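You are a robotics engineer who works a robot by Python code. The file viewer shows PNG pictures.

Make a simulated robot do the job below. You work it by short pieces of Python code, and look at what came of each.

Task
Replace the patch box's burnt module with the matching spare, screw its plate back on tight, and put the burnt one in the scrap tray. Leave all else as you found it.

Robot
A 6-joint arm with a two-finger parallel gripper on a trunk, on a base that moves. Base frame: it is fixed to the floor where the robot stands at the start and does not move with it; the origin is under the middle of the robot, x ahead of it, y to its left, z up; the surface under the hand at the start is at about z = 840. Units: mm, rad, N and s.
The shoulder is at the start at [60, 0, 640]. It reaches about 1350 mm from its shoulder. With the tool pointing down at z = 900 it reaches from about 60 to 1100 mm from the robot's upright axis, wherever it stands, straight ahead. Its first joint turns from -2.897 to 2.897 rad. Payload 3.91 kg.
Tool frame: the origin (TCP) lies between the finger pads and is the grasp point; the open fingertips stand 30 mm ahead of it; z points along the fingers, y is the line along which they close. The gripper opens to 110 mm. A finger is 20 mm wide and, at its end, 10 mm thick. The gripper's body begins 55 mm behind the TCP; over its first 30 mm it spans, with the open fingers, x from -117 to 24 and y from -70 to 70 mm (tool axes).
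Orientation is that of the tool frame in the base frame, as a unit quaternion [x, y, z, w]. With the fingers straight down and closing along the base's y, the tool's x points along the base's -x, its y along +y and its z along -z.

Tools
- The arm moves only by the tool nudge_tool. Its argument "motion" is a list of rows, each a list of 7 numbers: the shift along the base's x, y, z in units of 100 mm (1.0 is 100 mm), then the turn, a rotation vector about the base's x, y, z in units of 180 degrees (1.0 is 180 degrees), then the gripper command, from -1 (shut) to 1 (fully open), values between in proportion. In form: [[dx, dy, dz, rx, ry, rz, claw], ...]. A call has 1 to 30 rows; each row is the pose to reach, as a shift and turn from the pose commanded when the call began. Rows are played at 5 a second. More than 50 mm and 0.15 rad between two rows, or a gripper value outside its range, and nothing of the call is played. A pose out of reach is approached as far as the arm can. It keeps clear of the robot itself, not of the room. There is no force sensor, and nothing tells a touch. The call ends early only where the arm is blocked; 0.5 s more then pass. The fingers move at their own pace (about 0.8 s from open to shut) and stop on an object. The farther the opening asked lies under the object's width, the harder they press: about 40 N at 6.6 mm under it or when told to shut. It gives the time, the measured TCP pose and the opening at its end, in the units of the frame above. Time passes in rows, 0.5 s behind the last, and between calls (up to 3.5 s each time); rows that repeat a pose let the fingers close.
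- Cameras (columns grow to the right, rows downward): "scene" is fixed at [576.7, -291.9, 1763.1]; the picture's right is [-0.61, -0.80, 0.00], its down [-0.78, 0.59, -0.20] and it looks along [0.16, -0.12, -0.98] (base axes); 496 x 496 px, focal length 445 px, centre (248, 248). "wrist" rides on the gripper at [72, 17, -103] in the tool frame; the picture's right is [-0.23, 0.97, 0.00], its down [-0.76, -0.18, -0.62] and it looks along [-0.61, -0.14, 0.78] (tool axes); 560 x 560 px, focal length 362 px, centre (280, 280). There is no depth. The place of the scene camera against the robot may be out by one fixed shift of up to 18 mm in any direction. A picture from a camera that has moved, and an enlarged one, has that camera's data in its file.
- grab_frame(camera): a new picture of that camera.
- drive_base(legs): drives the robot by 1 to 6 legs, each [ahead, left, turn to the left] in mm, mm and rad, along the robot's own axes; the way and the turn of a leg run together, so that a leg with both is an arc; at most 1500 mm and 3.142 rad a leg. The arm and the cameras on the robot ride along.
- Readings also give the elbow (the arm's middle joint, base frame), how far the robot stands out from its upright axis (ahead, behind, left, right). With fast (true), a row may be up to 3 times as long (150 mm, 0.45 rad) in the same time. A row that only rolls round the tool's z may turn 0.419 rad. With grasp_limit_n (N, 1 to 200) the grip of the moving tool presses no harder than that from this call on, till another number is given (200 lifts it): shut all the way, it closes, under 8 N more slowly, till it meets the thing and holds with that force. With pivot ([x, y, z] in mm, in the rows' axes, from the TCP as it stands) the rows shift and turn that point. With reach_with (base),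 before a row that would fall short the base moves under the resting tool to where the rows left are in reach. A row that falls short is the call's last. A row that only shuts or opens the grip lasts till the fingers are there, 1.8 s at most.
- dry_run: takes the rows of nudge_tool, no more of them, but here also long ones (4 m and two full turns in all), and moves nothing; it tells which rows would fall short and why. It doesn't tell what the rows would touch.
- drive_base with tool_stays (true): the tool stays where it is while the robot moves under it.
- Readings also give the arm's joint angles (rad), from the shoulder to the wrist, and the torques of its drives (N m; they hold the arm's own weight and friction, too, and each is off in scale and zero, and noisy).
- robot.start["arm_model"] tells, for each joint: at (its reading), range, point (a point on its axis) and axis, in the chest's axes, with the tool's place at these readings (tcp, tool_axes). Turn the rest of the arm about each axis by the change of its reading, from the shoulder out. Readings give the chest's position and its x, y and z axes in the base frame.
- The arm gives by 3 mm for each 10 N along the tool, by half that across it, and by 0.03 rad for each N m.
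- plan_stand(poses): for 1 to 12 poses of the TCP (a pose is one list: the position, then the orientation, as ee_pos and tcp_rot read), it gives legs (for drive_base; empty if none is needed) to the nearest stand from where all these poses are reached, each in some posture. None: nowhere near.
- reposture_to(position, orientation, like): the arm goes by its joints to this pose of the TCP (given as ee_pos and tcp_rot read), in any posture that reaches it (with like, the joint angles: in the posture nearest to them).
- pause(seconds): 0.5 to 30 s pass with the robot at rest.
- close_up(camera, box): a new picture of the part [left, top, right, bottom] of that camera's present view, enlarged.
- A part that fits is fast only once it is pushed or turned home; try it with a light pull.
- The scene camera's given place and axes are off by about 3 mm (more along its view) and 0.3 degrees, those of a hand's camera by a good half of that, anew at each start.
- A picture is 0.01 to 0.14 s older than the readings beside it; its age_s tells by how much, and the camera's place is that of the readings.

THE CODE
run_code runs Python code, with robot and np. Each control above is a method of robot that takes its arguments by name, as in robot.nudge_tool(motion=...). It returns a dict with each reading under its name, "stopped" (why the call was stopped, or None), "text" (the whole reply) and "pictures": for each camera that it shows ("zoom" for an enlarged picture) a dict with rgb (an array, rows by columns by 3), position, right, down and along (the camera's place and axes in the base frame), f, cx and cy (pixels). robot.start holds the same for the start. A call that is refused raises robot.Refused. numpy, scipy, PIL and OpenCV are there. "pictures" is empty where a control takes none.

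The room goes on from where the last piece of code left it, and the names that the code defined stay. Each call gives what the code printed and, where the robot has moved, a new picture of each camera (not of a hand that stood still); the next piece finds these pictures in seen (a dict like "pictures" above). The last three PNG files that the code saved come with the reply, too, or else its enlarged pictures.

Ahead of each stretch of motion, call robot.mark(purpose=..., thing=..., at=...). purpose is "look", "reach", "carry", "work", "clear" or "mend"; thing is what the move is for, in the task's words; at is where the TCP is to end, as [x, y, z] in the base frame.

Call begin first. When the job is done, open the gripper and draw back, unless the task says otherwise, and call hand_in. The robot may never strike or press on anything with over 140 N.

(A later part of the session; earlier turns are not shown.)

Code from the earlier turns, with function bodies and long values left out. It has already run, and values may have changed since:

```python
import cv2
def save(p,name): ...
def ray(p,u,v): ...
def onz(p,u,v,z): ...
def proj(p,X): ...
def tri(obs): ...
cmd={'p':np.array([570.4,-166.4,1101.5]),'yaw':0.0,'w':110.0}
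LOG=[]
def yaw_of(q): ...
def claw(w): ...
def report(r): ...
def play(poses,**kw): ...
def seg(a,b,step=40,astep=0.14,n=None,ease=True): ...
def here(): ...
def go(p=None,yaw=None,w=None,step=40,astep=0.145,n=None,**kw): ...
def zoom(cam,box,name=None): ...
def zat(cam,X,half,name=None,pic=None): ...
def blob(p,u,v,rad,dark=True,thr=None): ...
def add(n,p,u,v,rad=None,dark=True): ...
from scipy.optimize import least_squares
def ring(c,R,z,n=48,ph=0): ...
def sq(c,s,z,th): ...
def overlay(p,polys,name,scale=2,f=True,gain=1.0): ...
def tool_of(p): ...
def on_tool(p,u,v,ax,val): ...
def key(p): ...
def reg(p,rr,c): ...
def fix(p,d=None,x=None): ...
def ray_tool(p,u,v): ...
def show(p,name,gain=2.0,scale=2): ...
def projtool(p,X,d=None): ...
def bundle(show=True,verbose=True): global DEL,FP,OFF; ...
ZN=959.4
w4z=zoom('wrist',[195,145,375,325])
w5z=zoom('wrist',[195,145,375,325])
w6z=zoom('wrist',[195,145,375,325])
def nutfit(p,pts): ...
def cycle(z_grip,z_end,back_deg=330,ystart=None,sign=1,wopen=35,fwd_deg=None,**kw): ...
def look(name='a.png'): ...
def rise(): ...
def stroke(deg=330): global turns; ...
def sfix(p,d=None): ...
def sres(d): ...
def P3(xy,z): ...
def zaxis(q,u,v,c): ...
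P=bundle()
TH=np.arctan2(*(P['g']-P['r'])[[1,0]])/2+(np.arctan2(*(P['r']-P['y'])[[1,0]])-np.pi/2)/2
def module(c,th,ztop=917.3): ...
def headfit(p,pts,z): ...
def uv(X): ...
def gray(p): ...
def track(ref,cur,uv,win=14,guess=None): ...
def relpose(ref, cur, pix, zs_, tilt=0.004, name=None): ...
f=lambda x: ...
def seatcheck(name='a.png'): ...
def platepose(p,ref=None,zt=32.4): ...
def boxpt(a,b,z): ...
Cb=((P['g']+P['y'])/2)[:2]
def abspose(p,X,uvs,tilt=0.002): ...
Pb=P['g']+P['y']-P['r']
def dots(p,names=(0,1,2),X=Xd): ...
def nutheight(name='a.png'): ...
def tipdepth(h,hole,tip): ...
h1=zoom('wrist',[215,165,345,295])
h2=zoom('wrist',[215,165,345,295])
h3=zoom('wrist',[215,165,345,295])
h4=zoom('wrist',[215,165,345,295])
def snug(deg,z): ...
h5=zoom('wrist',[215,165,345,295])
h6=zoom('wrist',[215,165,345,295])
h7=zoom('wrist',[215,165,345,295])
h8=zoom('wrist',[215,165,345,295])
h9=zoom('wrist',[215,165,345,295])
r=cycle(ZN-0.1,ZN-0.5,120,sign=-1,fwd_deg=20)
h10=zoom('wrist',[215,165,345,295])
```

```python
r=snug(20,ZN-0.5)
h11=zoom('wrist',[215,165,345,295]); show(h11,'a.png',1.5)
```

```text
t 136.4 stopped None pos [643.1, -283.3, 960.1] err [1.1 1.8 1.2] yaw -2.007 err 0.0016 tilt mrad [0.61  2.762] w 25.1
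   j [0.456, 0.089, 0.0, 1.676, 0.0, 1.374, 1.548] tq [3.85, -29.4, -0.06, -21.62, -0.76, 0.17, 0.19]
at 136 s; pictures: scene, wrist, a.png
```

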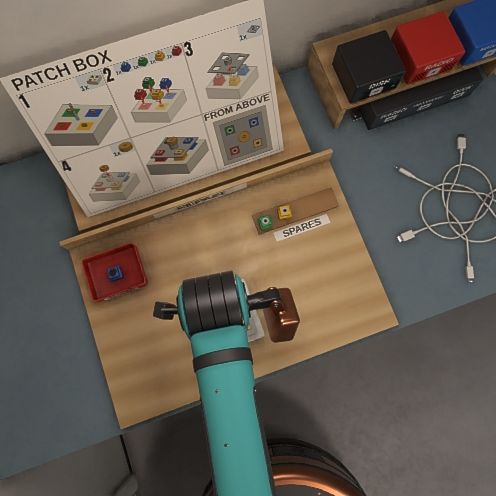

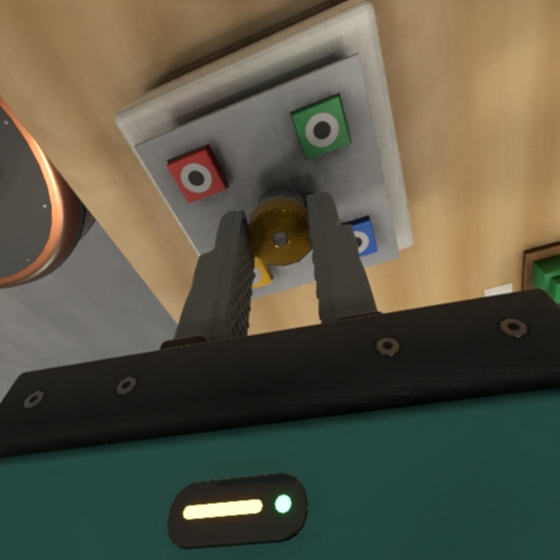

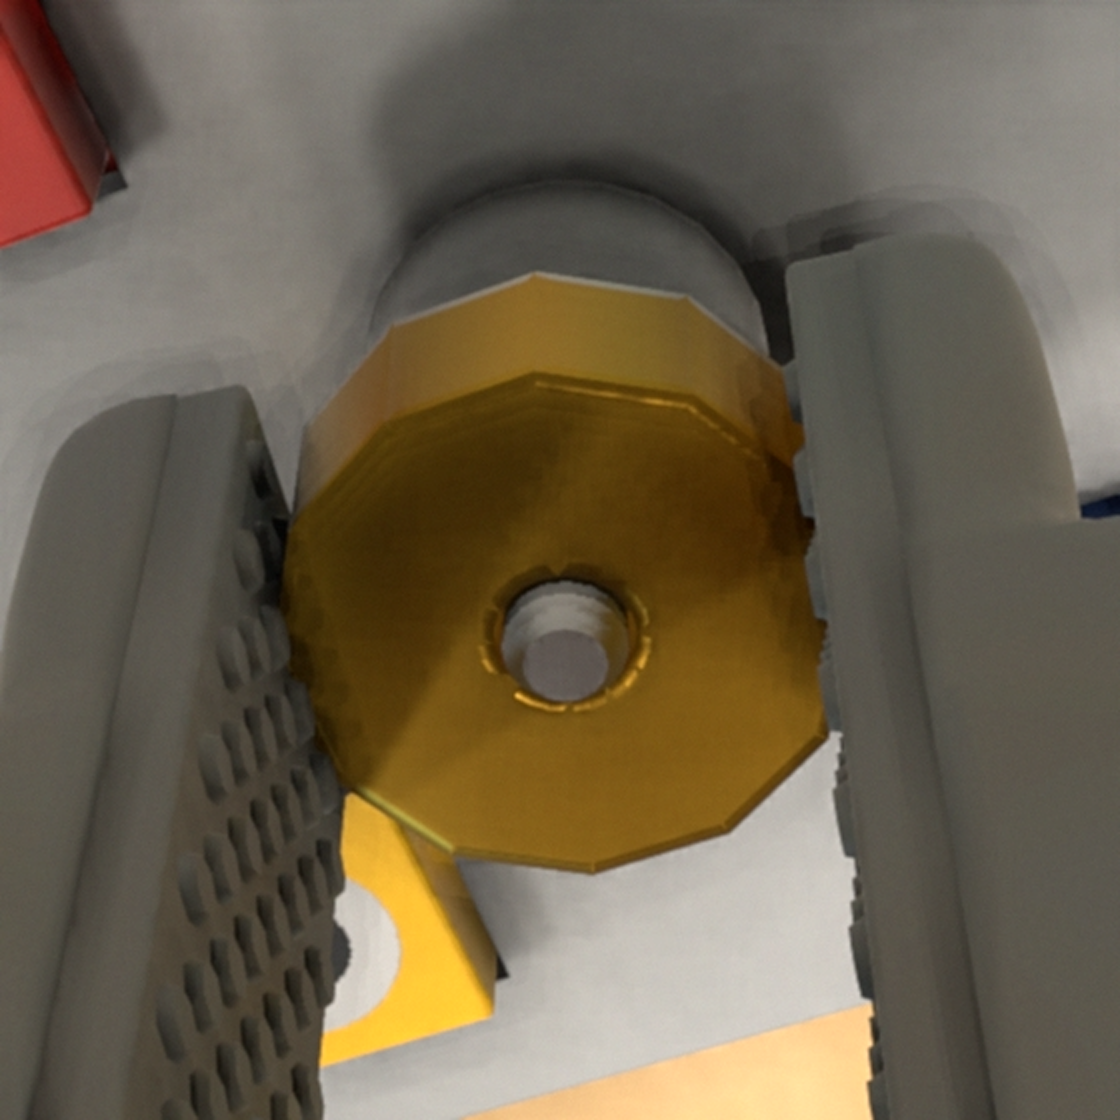

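```python
C=np.array([642.2,-284.7])
r=snug(26,ZN-0.4)
if r['joint torques'][6]<0.36: r=snug(26,ZN-0.4)
h12=zoom('wrist',[215,165,345,295]); show(h12,'a.png',1.5)
```

```text
t 137.2 stopped None pos [642.3, -284.2, 959.4] err [0.1 0.5 0.4] yaw -2.461 err 0.0090 tilt mrad [-3.235  3.089] w 25.1
   j [0.456, 0.087, 0.0, 1.676, 0.0, 1.374, 1.997] tq [0.77, -30.15, -0.25, -20.36, 0.22, 0.9, 0.2]
t 138.0 stopped None pos [642.4, -284.2, 959.4] err [0.2 0.5 0.4] yaw -2.915 err 0.0077 tilt mrad [1.752 2.221] w 25.1
   j [0.454, 0.089, 0.0, 1.674, -0.002, 1.375, 2.454] tq [-0.18, -30.17, -0.17, -22.95, 0.78, -0.33, 0.14]
at 138 s; pictures: scene, wrist, a.png
```

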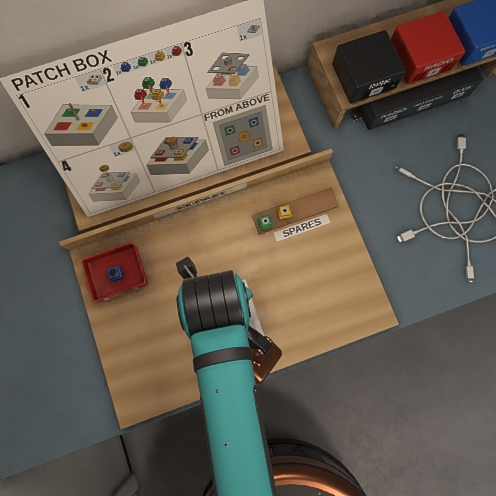

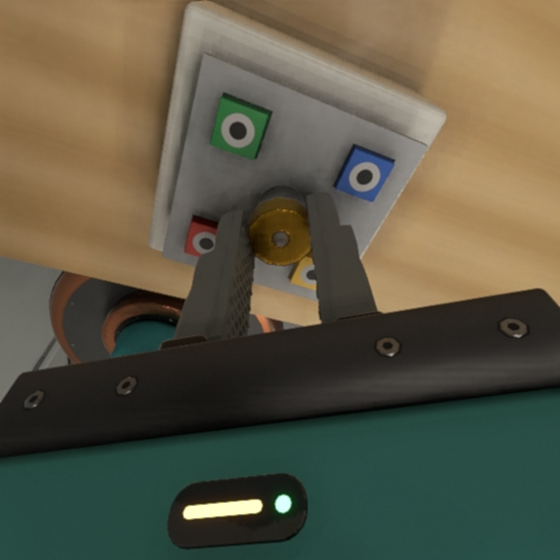

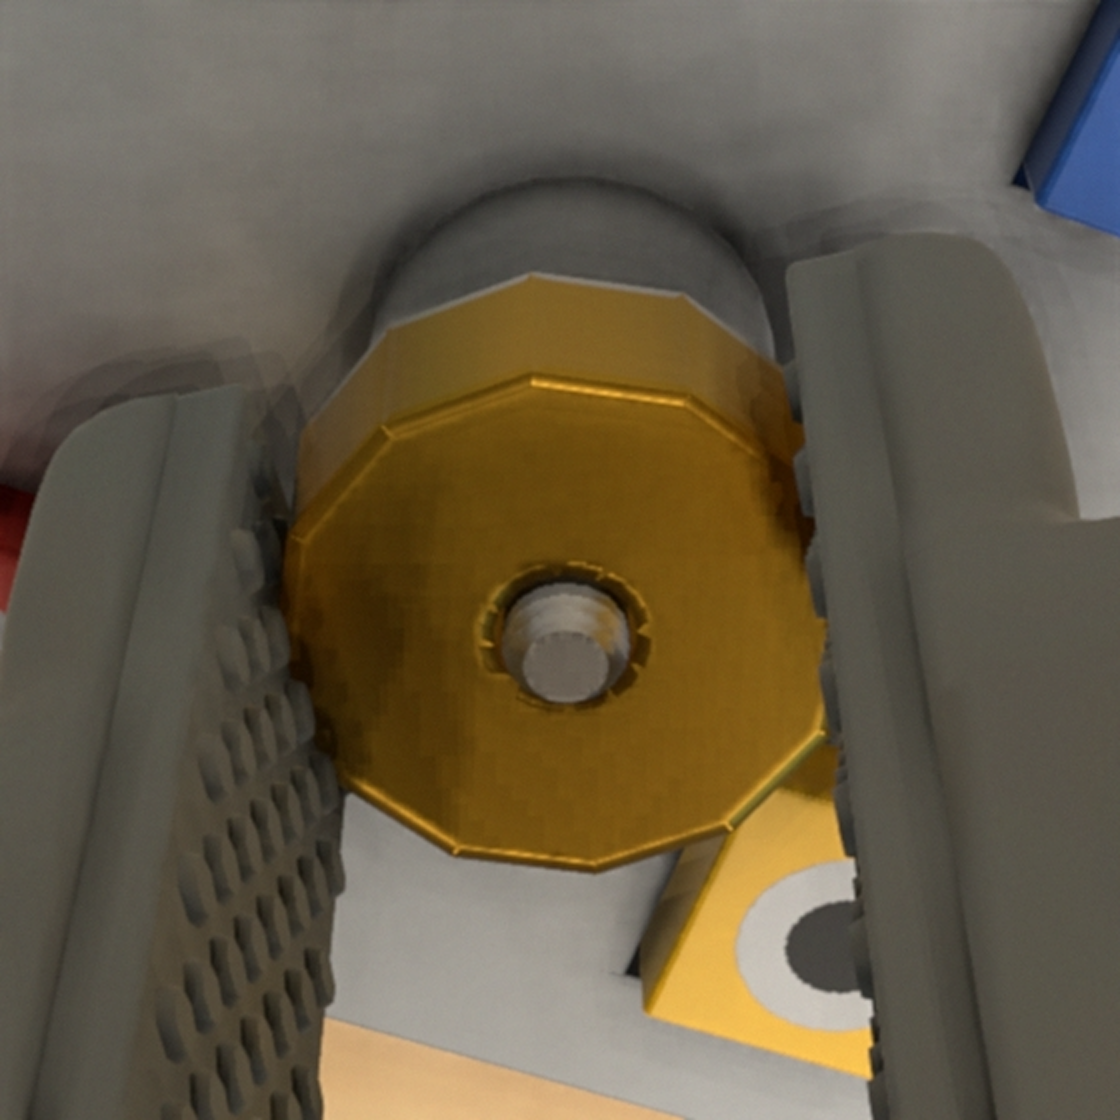

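```python
wz=zoom('wrist',[130,0,470,340]); q=fix(wz)
G=onz(q,*blob(wz,*proj(q,P['g']),24),917.3); Bq=onz(q,*blob(wz,*proj(q,Pb),24),917.3)
print(G,P['g'],Bq,Pb,'angle now',np.degrees(np.arctan2(*(G-Bq)[[1,0]]))-90,'before',np.degrees(TH))
overlay(wz,[sq(Cb,96,911.2,TH),sq(Cb,119,893,TH),ring(P['g'],3,917.3),ring(Pb,3,917.3),ring(P['r'],3,917.3)],'a.png');
zs2=zoom('scene',[175,268,275,368],'b.png')
```

```text
[ 675.848 -268.013  917.3  ] [ 677.522 -267.039  917.44 ] [ 658.76  -324.308  917.3  ] [ 660.768 -320.47   917.26 ] angle now -16.8849130961883 before -17.41947713929628
at 138 s; pictures: a.png, b.png
```

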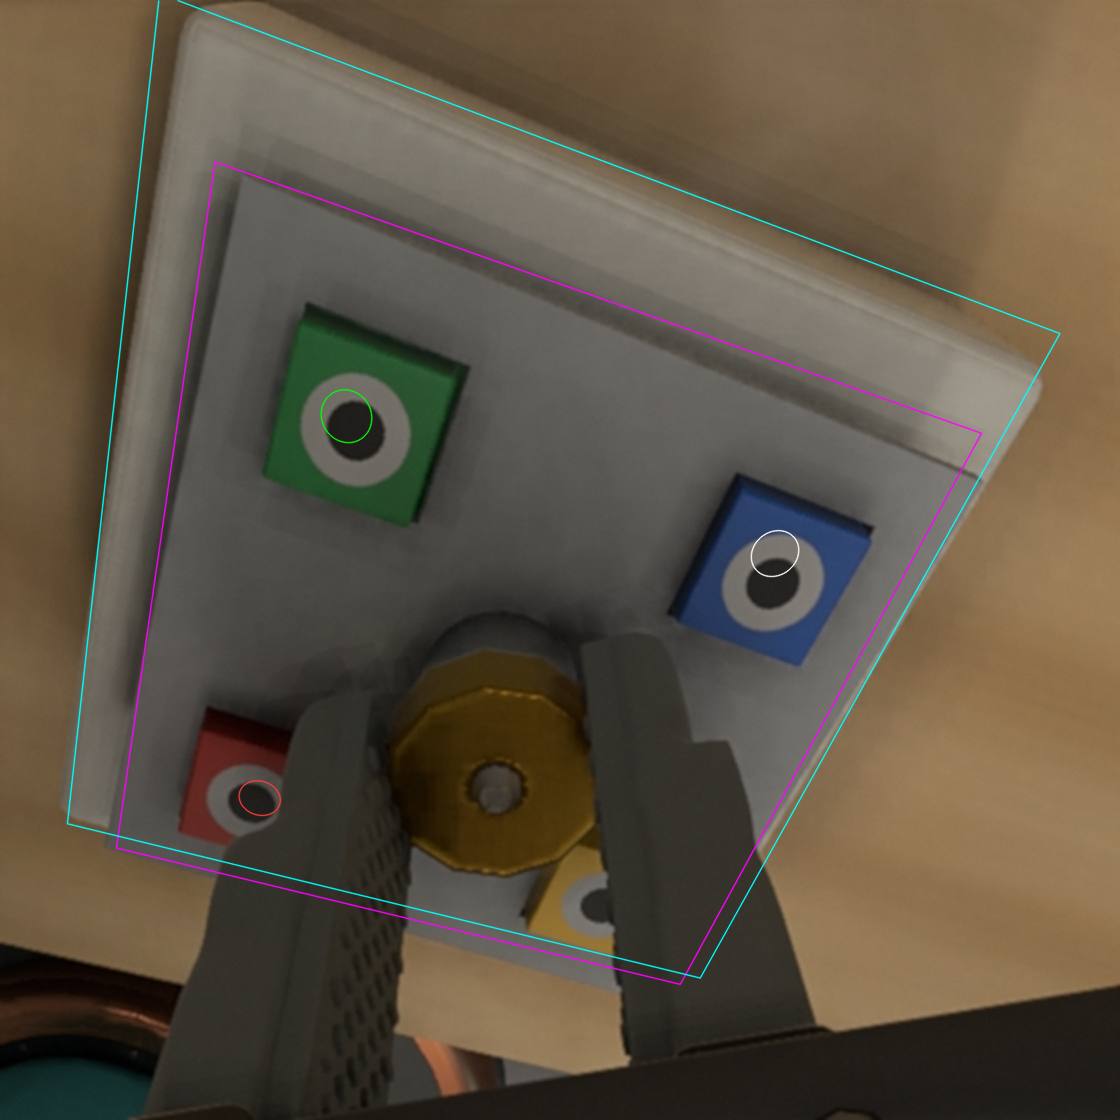

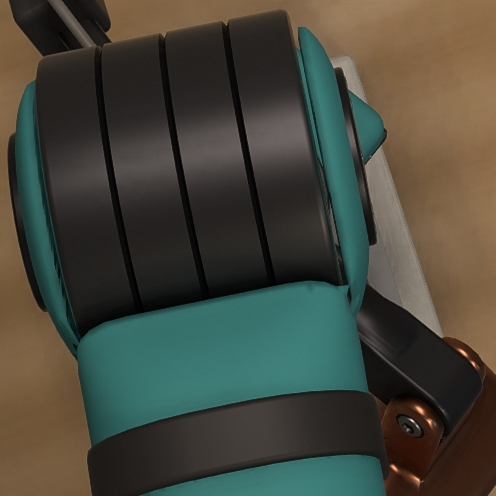

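```python
from scipy.ndimage import map_coordinates
def edgefit(p,model,x0,span=4,chan=None,n=None):
    im=cv2.GaussianBlur(p['rgb'].astype(np.float32),(0,0),0.7)
    x=np.array(x0,float)
    for it in range(4):
        uv_,nr=model(x); ts=np.linspace(-span,span,8*span+1); E=[];Wt=[]
        for a,b in zip(uv_,nr):
            pts=a[None]+ts[:,None]*b[None]-0.5
            pr=np.stack([map_coordinates(im[...,c],[pts[:,1],pts[:,0]],order=3,prefilter=False) for c in range(3)],1)
            g=np.linalg.norm(np.gradient(pr,axis=0),axis=1); k=np.argmax(g); w=np.clip(g-0.6*g[k],0,None)*(np.abs(ts-ts[k])<1.2)
            E.append(a+b*(w@ts)/w.sum()); Wt.append(min(g[k],3))
        E=np.array(E);Wt=np.array(Wt)
        x=least_squares(lambda y:np.sum((model(y)[0]-E)*nr,1)*Wt/3,x,loss='soft_l1',f_scale=0.3).x
    return x
def tipmodel(p):
    def m(x):
        a=np.linspace(0,2*np.pi,48,endpoint=False); uv_=np.stack([x[0]+x[2]*np.cos(a),x[1]+x[3]*np.sin(a)],1); nr=np.stack([np.cos(a),np.sin(a)],1); return uv_,nr
    return m
def nutmodel(p):
    def m(x):
        out=[];nr=[]
        for k,z in [(0,30.5),(-1,30.5),(1,30.5),(5,20.5),(6,20.5),(7,20.5)]:
            a0=np.radians(x[2]-30+30*k);a1=a0+np.radians(30); R=13.8
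            A=projtool(p,[x[0]+R*np.cos(a0),x[1]+R*np.sin(a0),z]);Bb=projtool(p,[x[0]+R*np.cos(a1),x[1]+R*np.sin(a1),z]); d=(Bb-A)/np.linalg.norm(Bb-A)
            for s in np.linspace(.15,.85,8): out.append(A+(Bb-A)*s+0*d); nr.append([d[1],-d[0]])
        return np.array(out),np.array(nr)
    return m
data=[('h1',h1,(556,588),(.2,-.15,15),0),('h2',h2,(558,613),(-.6,-.2,22),330),('h3',h3,(557,618),(-.2,-.2,7),654),('h4',h4,(559,640),(-1,-.2,13),914),('h5',h5,(559,643),(-1,-.2,13),992),('h6',h6,(560,638),(-.6,-.15,13),1087),('h7',h7,(560,639),(-.6,-.15,13),1128),('h8',h8,(560,639),(-.6,-.15,13),1140),('h9',h9,(559,640),(-.6,-.15,13),1172),('h10',h10,(566,667),(-2,-.2,9),1188),('h11',h11,(566,666),(-2,-.2,9),1208),('h12',h12,(565,667),(-2,-.2,8),1259),
  ('w4z',w4z,(534,601),(-2,-.2,15.4),None),('w5z',w5z,(527,587),(-.9,-.2,21),None),('w6z',w6z,(528,581),(-.9,-.2,21),None)]
for nm,p,t,n0,deg in data:
    k=p['f']/h1['f']; tp=edgefit(p,tipmodel(p),[t[0]/2,t[1]/2,21.5*k,18.5*k],3); nn=edgefit(p,nutmodel(p),n0,4)
    o,d=ray_tool(p,*tp[:2]); tt=((nn[:2]-o[:2])@d[:2])/(d[:2]@d[:2]); print(nm,deg,None if deg is None else round(deg/360,2),tp.round(2),nn.round(2),'tip above',round(20.5-(o+tt*d)[2],2))
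```

```text
h1 0 0.0 [278.03 294.32  21.4   18.44] [ 0.47 -0.17 15.8 ] tip above -0.34
h2 330 0.92 [279.09 306.72  21.54  18.52] [-0.48 -0.39 22.12] tip above 0.3
h3 654 1.82 [278.39 309.17  21.5   18.49] [-0.09 -0.23  5.58] tip above 1.42
h4 914 2.54 [279.53 320.21  21.43  18.2 ] [-0.81  0.1  13.39] tip above 2.36
h5 992 2.76 [279.54 321.21  21.58  18.43] [-0.74 -0.03 12.98] tip above 2.61
h6 1087 3.02 [280.13 318.85  21.43  18.24] [-0.63  0.11 14.2 ] tip above 2.42
h7 1128 3.13 [279.91 319.47  21.35  18.14] [-0.42 -0.17 16.56] tip above 2.74
h8 1140 3.17 [279.79 319.68  21.28  18.22] [-0.38 -0.16 13.52] tip above 2.85
h9 1172 3.26 [279.73 319.77  21.52  18.3 ] [-0.49 -0.27 13.47] tip above 2.65
h10 1188 3.3 [283.03 333.7   21.24  18.15] [-2.06  0.29  7.57] tip above 2.86
h11 1208 3.36 [282.77 333.97  21.23  19.29] [-1.95  0.28  7.03] tip above 3.07
h12 1259 3.5 [282.87 333.4   21.32  18.02] [-1.81 -0.2   4.13] tip above 3.01
w4z None None [265.88 300.5   14.67  13.  ] [-1.97 -0.53 15.51] tip above 2.05
w5z None None [263.74 293.84  15.65  13.33] [-0.97 -0.1  21.3 ] tip above 2.14
w6z None None [264.18 290.59  15.51  13.39] [-0.99 -0.1  20.77] tip above 1.31
at 138 s; pictures: none, as the robot has not moved
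```

```python
def boxangle(name=None):
    p=zoom('wrist',[130,0,470,340]); q=fix(p); out=[]
    for X in (P['g'],Pb):
        u,v=proj(q,X); im=p['rgb'].astype(float); sat=im.max(2)-im.min(2); g=cv2.GaussianBlur(im.max(2),(0,0),5)
        ring_=cv2.GaussianBlur(im.min(2),(0,0),16); sc_=(ring_-g)[int(v)-30:int(v)+31,int(u)-30:int(u)+31]; j,i=np.unravel_index(np.argmax(sc_),sc_.shape)
        m=im.max(2); u0,v0=int(u)-30+i,int(v)-30+j; sub=m[v0-22:v0+23,u0-22:u0+23]; thr=(m[v0,u0]+np.percentile(im.min(2)[v0-22:v0+23,u0-22:u0+23],85))/2
        n,lab=cv2.connectedComponents((sub<thr).astype(np.uint8)); yy,xx=np.nonzero(lab==lab[22,22]); out.append(onz(q,xx.mean()+u0-21.5,yy.mean()+v0-21.5,917.3))
    print('g-b',np.linalg.norm(out[0]-out[1]).round(2),'box angle',(np.degrees(np.arctan2(*(out[0]-out[1])[[1,0]]))-90).round(2))
    if name: save(p,name)
boxangle()
y=cmd['yaw']
r=play([(P3(C,ZN-3),y,0),(P3(C,ZN-5),y,0),(P3(C,ZN-5),y-np.radians(5),0),(P3(C,ZN-5),y-np.radians(10),0)])
boxangle()
h13=zoom('wrist',[215,165,345,295]); show(h13,'a.png',1.5)
```

```text
g-b 56.1 box angle -19.88
t 139.1 stopped None pos [642.4, -284.4, 959.4] err [0.2 0.3 5. ] yaw -3.089 err 0.0096 tilt mrad [-0.062  1.998] w 25.1
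   j [0.456, 0.089, 0.0, 1.674, -0.002, 1.375, 2.623] tq [1.06, -24.0, -0.19, -14.84, 0.5, 0.94, 0.22]
g-b 55.75 box angle -20.04
at 139 s; pictures: scene, wrist, a.png
```

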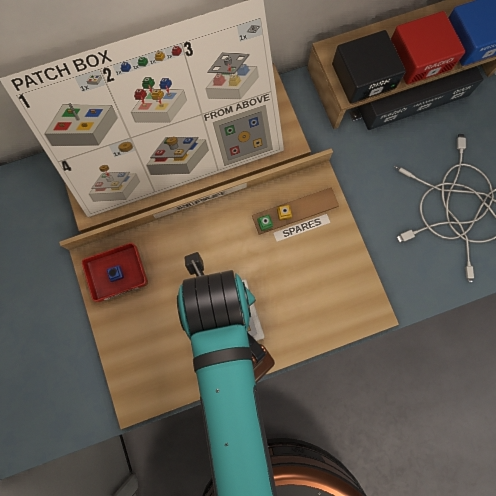

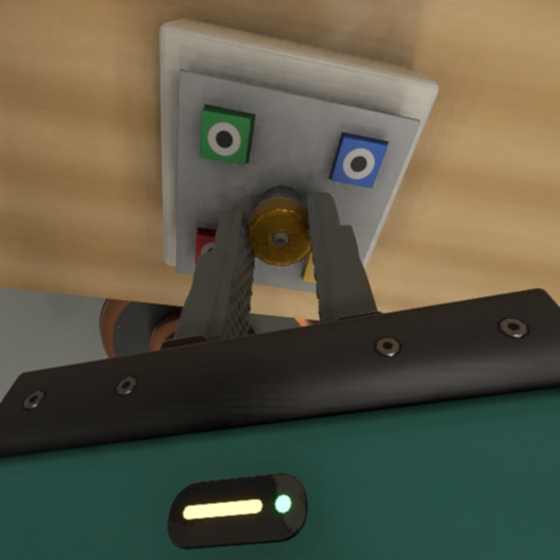

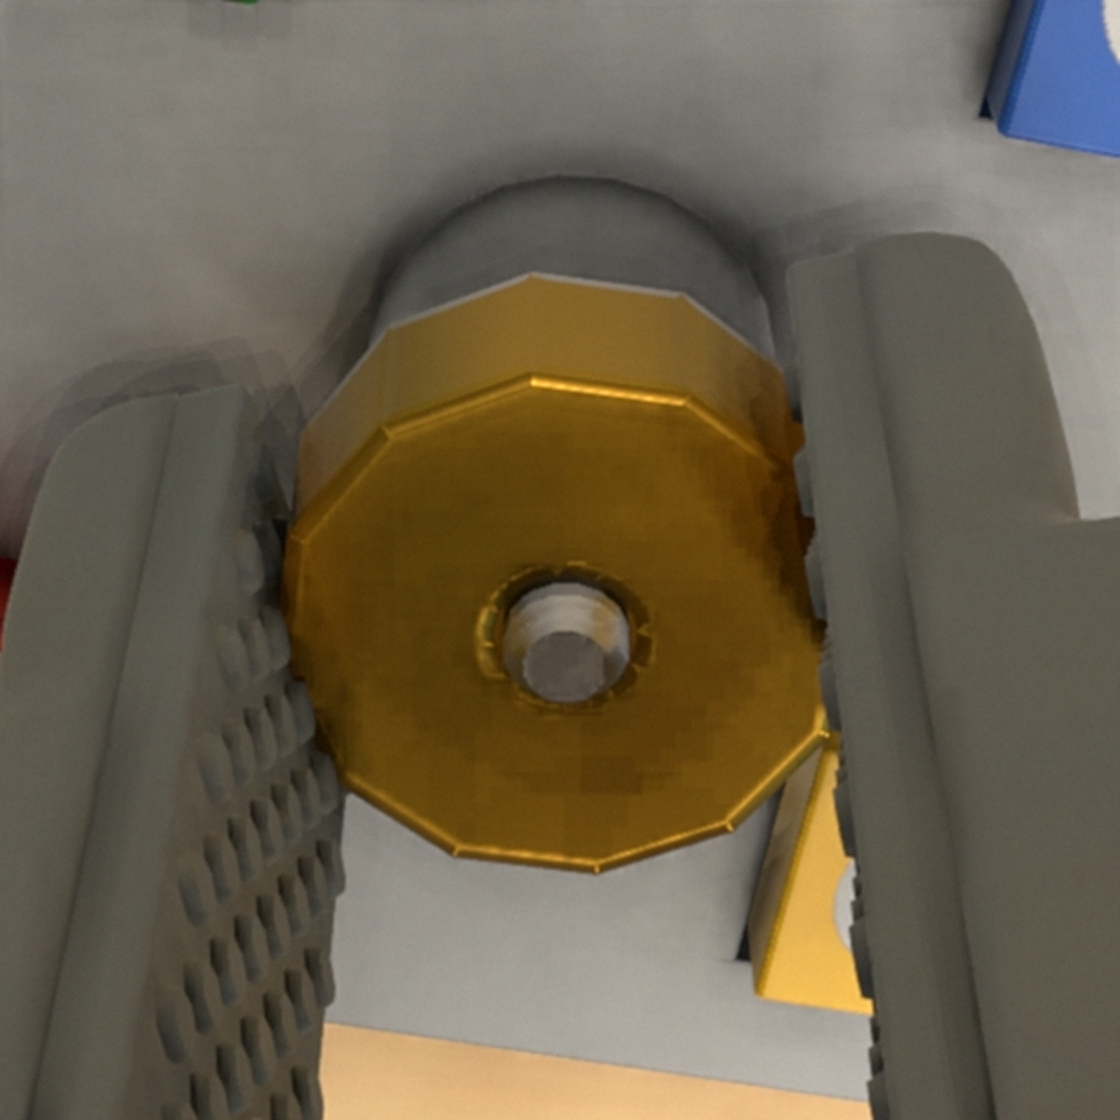

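```python
def torq(n=5):
    T_=np.array([robot.pause(seconds=0.5)['joint torques'] for i in range(n)]); print(T_[:,6],'mean',T_.mean(0)); return T_
T_=torq(6)
k1=zoom('wrist',[250,205,314,269]); show(k1,'a.png',1.8)
print([ (round(np.degrees(c['yaw'])),rr['joint torques'][6]) for c,rr in LOG])
```

```text
[0.14 0.15 0.05 0.01 0.   0.  ] mean [  1.045 -24.245  -0.207 -14.577   0.31    0.825   0.058]
[(-69, -0.05), (-138, -0.11), (-176, -0.13), (-176, -0.07), (-142, -0.16), (144, -0.07), (144, -0.12), (144, -0.1), (144, -0.16), (144, -0.12), (144, -0.01), (144, -0.03), (72, -0.1), (72, -0.13), (72, -0.06), (72, -0.09), (72, -0.06), (72, -0.09), (72, -0.11), (72, -0.15), (72, -0.15), (72, -0.11), (72, -0.03), (72, -0.07), (81, -0.06), (82, -0.08), (82, -0.13), (72, -0.13), (72, -0.1), (72, -0.04), (72, -0.12), (72, -0.06), (72, -0.11), (72, -0.13), (72, -0.13), (72, -0.13), (72, -0.04), (72, -0.04), (138, -0.05), (138, -0.06), (144, -0.06), (144, -0.07), (-192, -0.04), (-192, -0.11), (-192, -0.11), (-117, -0.14), (-156, -0.13), (-195, -0.06), (-50, -0.06), (-80, -0.15), (-110, -0.09), (-151, 0.1), (-163, 0.02), (-179, 0.07), (-195, 0.14), (-95, 0.17), (-115, 0.19), (-141, 0.2), (-167, 0.14), (-177, 0.22)]
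at 142 s; pictures: scene, wrist, a.png
```

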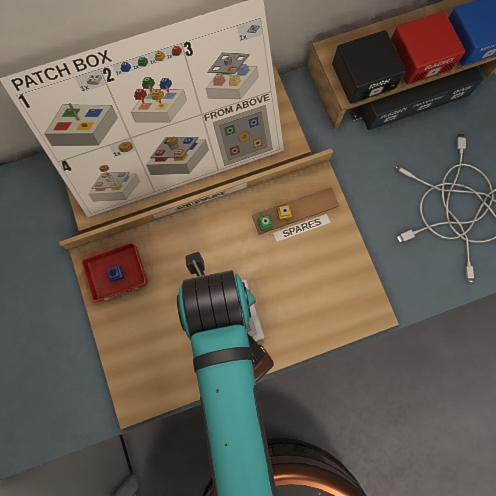

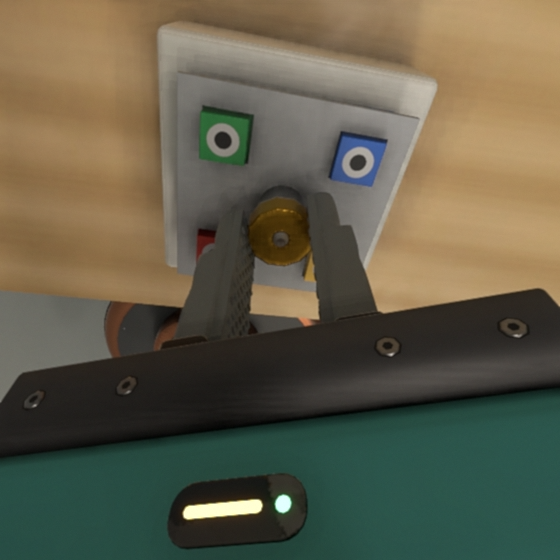

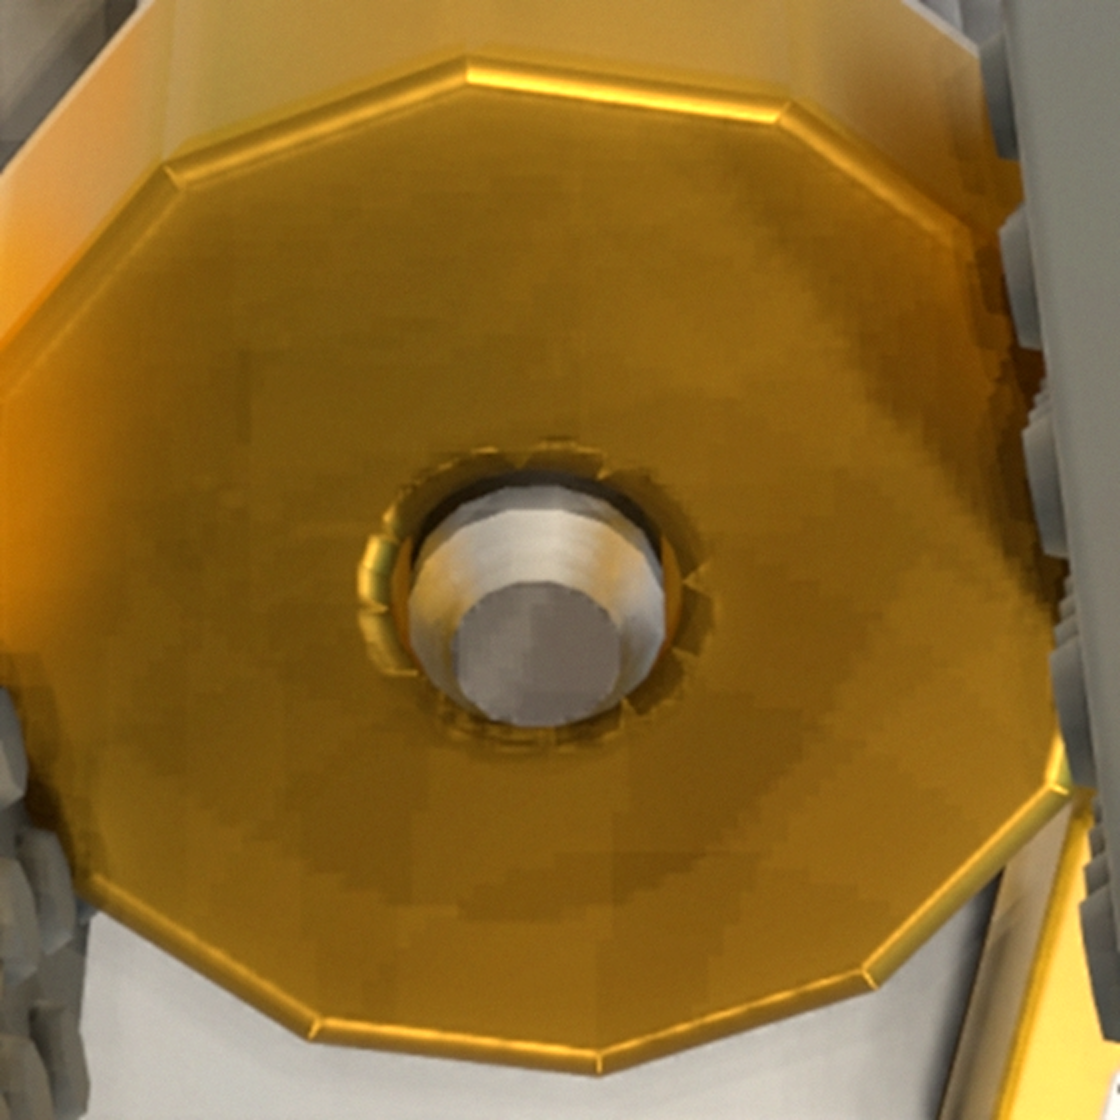

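```python
r=snug(19,ZN-5)
boxangle()
k2=zoom('wrist',[250,205,314,269]); show(k2,'a.png',1.8)
```

```text
t 142.9 stopped None pos [642.4, -284.3, 958.0] err [0.2 0.4 3.6] yaw -3.421 err 0.0186 tilt mrad [4.743 5.427] w 26.1
   j [0.454, 0.091, 0.0, 1.676, -0.005, 1.375, 2.95] tq [0.97, -23.7, -0.13, -17.1, 0.75, -0.36, 0.31]
g-b 56.0 box angle -24.78
at 143 s; pictures: scene, wrist, a.png
```

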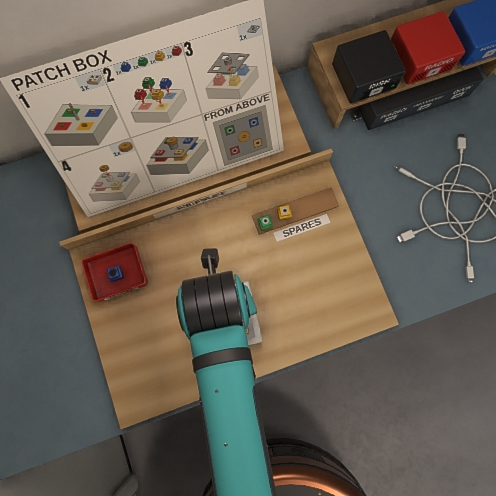

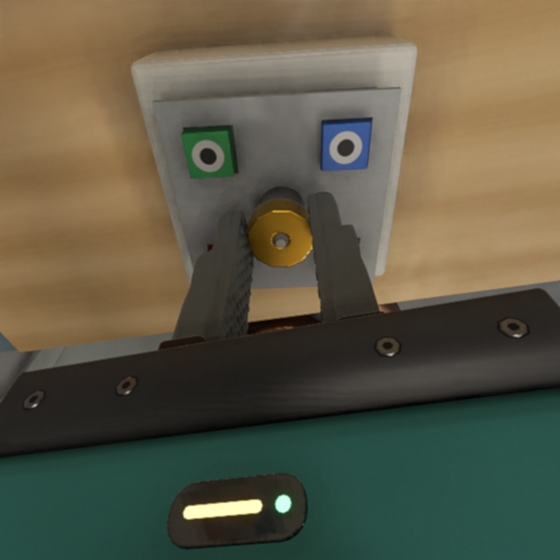

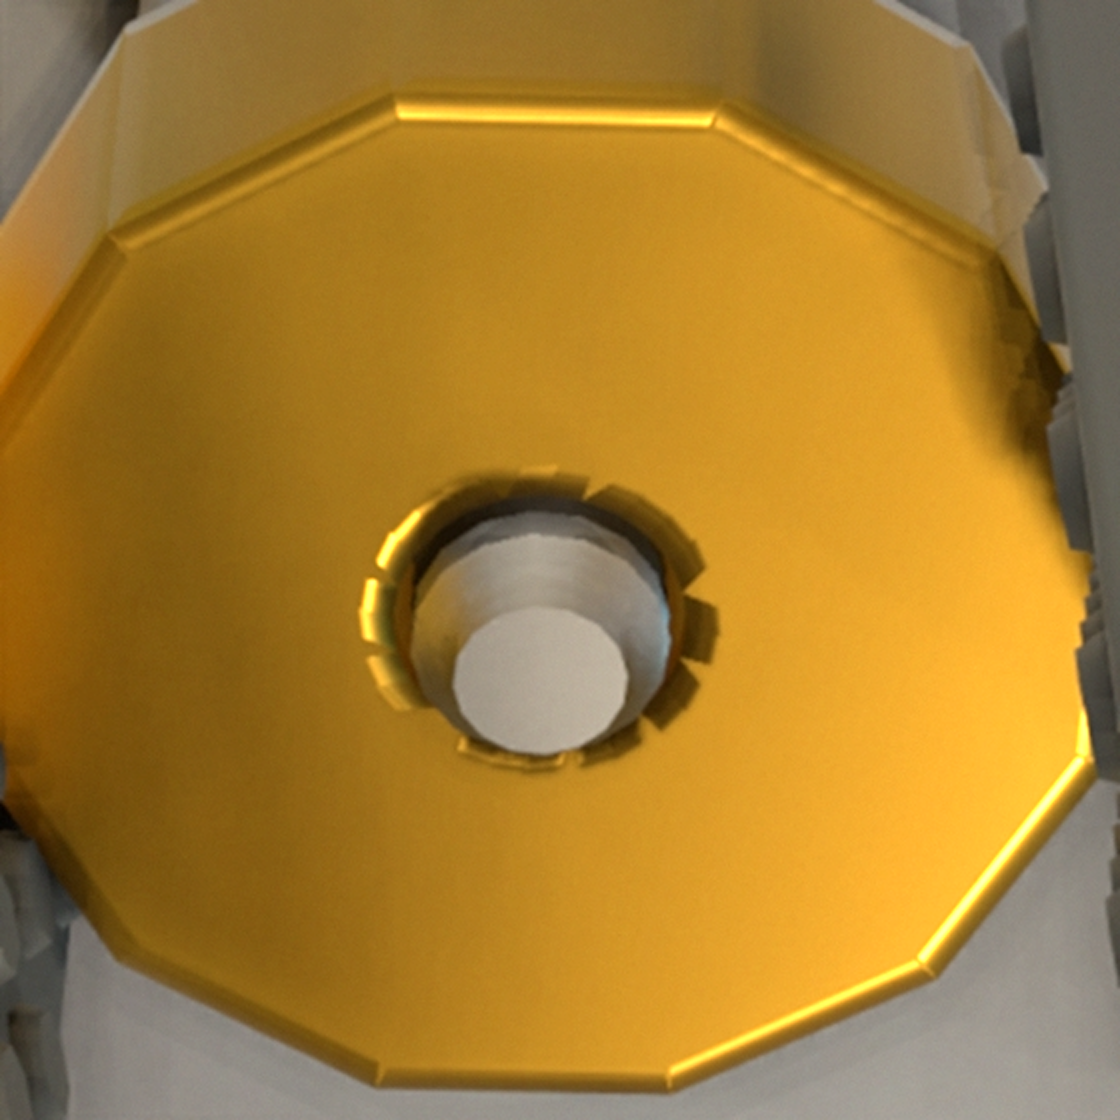

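```python
y=cmd['yaw']
robot.mark(purpose='clear',thing="patch box's thumb nut",at=[590.0,-170.0,1070.0])
a=(P3(C,985),y+0.03,60)
rows=[(P3(C,958),y+0.012,0),(P3(C,958),y+0.012,44),(P3(C,969),y+0.012,50),a]
wp=[(0.06,1006),(0.2,1026),(0.4,1043),(0.62,1056),(0.82,1064),(0.95,1069),(1,1070)]
E=np.array([590.,-170.])
rows+=[(P3(C+(E-C)*s,z),y+0.03+0.135*(i+1),min(110,60+10*(i+1))) for i,(s,z) in enumerate(wp)]
r=play(rows)
f1=zoom('scene',[175,268,275,368],'a.png'); f2=zoom('scene',[50,140,410,440],'b.png')
pw=robot.grab_frame(camera='wrist')['pictures']['wrist']; f3=zat('wrist',P3(Cb,915),90,None,pw); show(f3,'c.png',1.3)
```

```text
t 145.9 stopped None pos [590.5, -169.3, 1069.6] err [ 0.5  0.7 -0.4] yaw -2.446 err -0.0023 tilt mrad [-0.679  1.88 ] w 110.4
   j [0.309, -0.068, 0.0, 1.646, -0.003, 1.56, 2.14] tq [1.45, -20.59, -0.29, -22.39, 0.17, 0.22, -0.03]
at 146 s; pictures: scene, wrist, a.png, b.png, c.png
```

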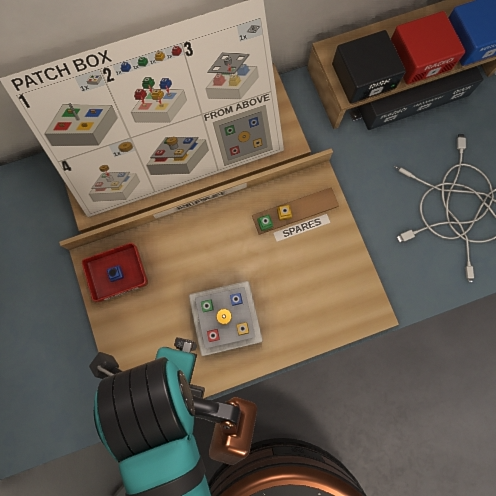

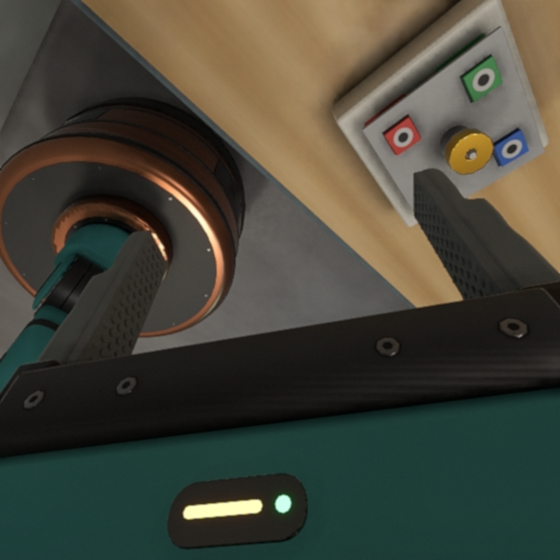

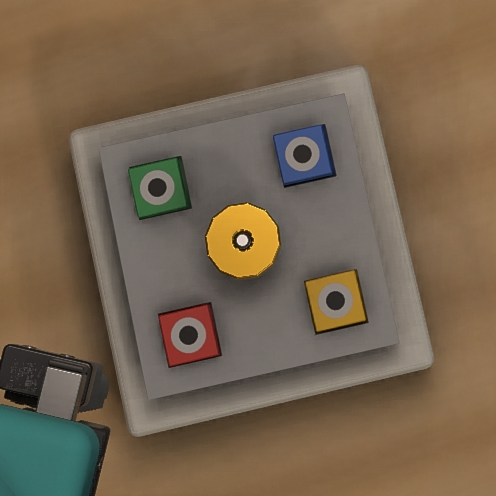

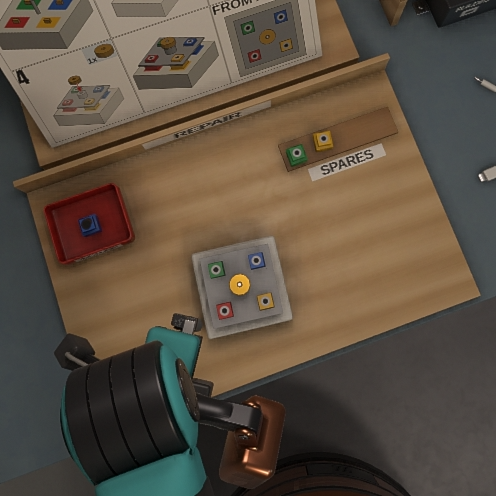

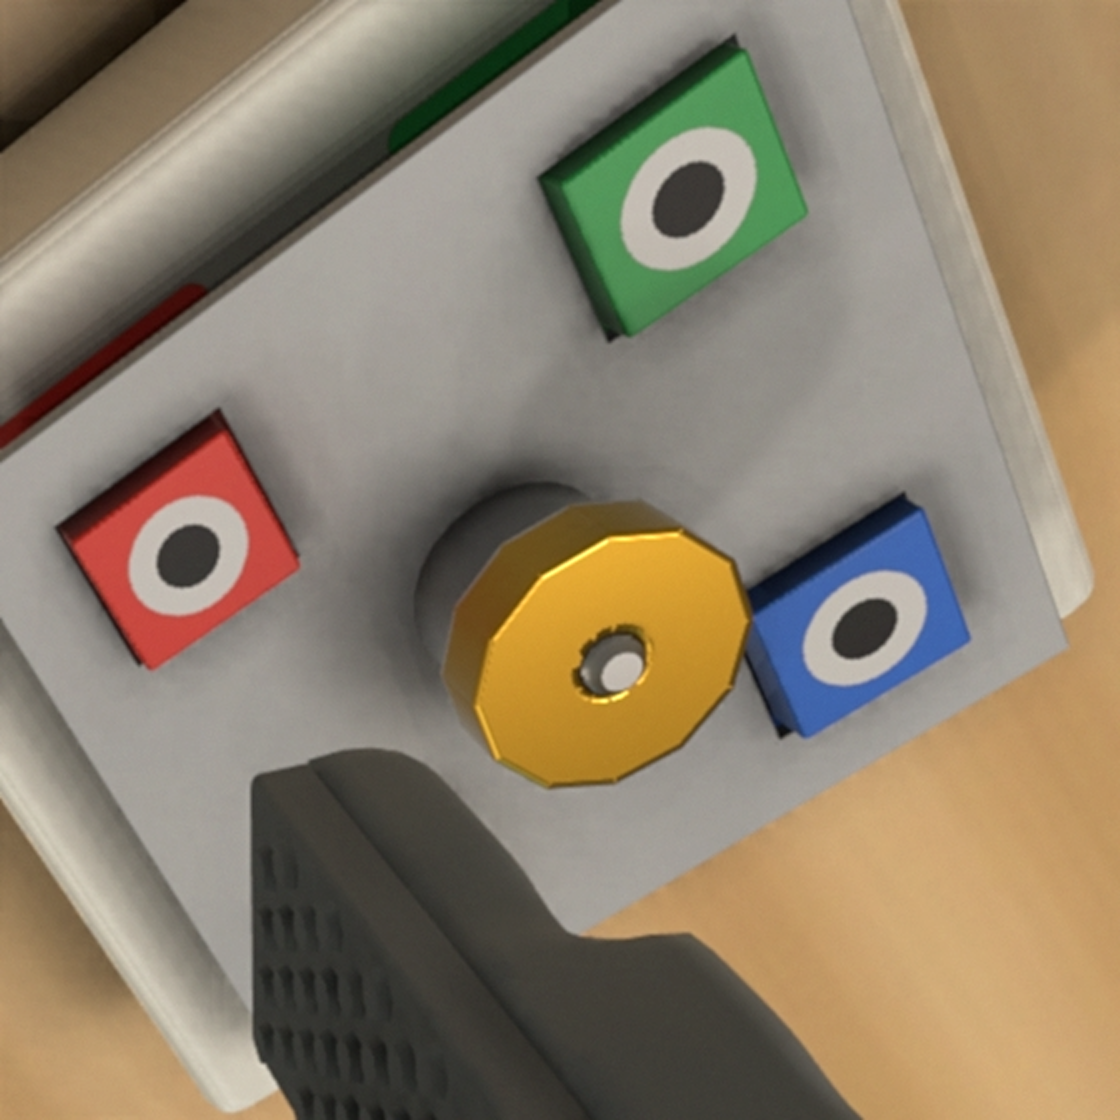

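Request:
hand_in()

```text
Handed in.
```

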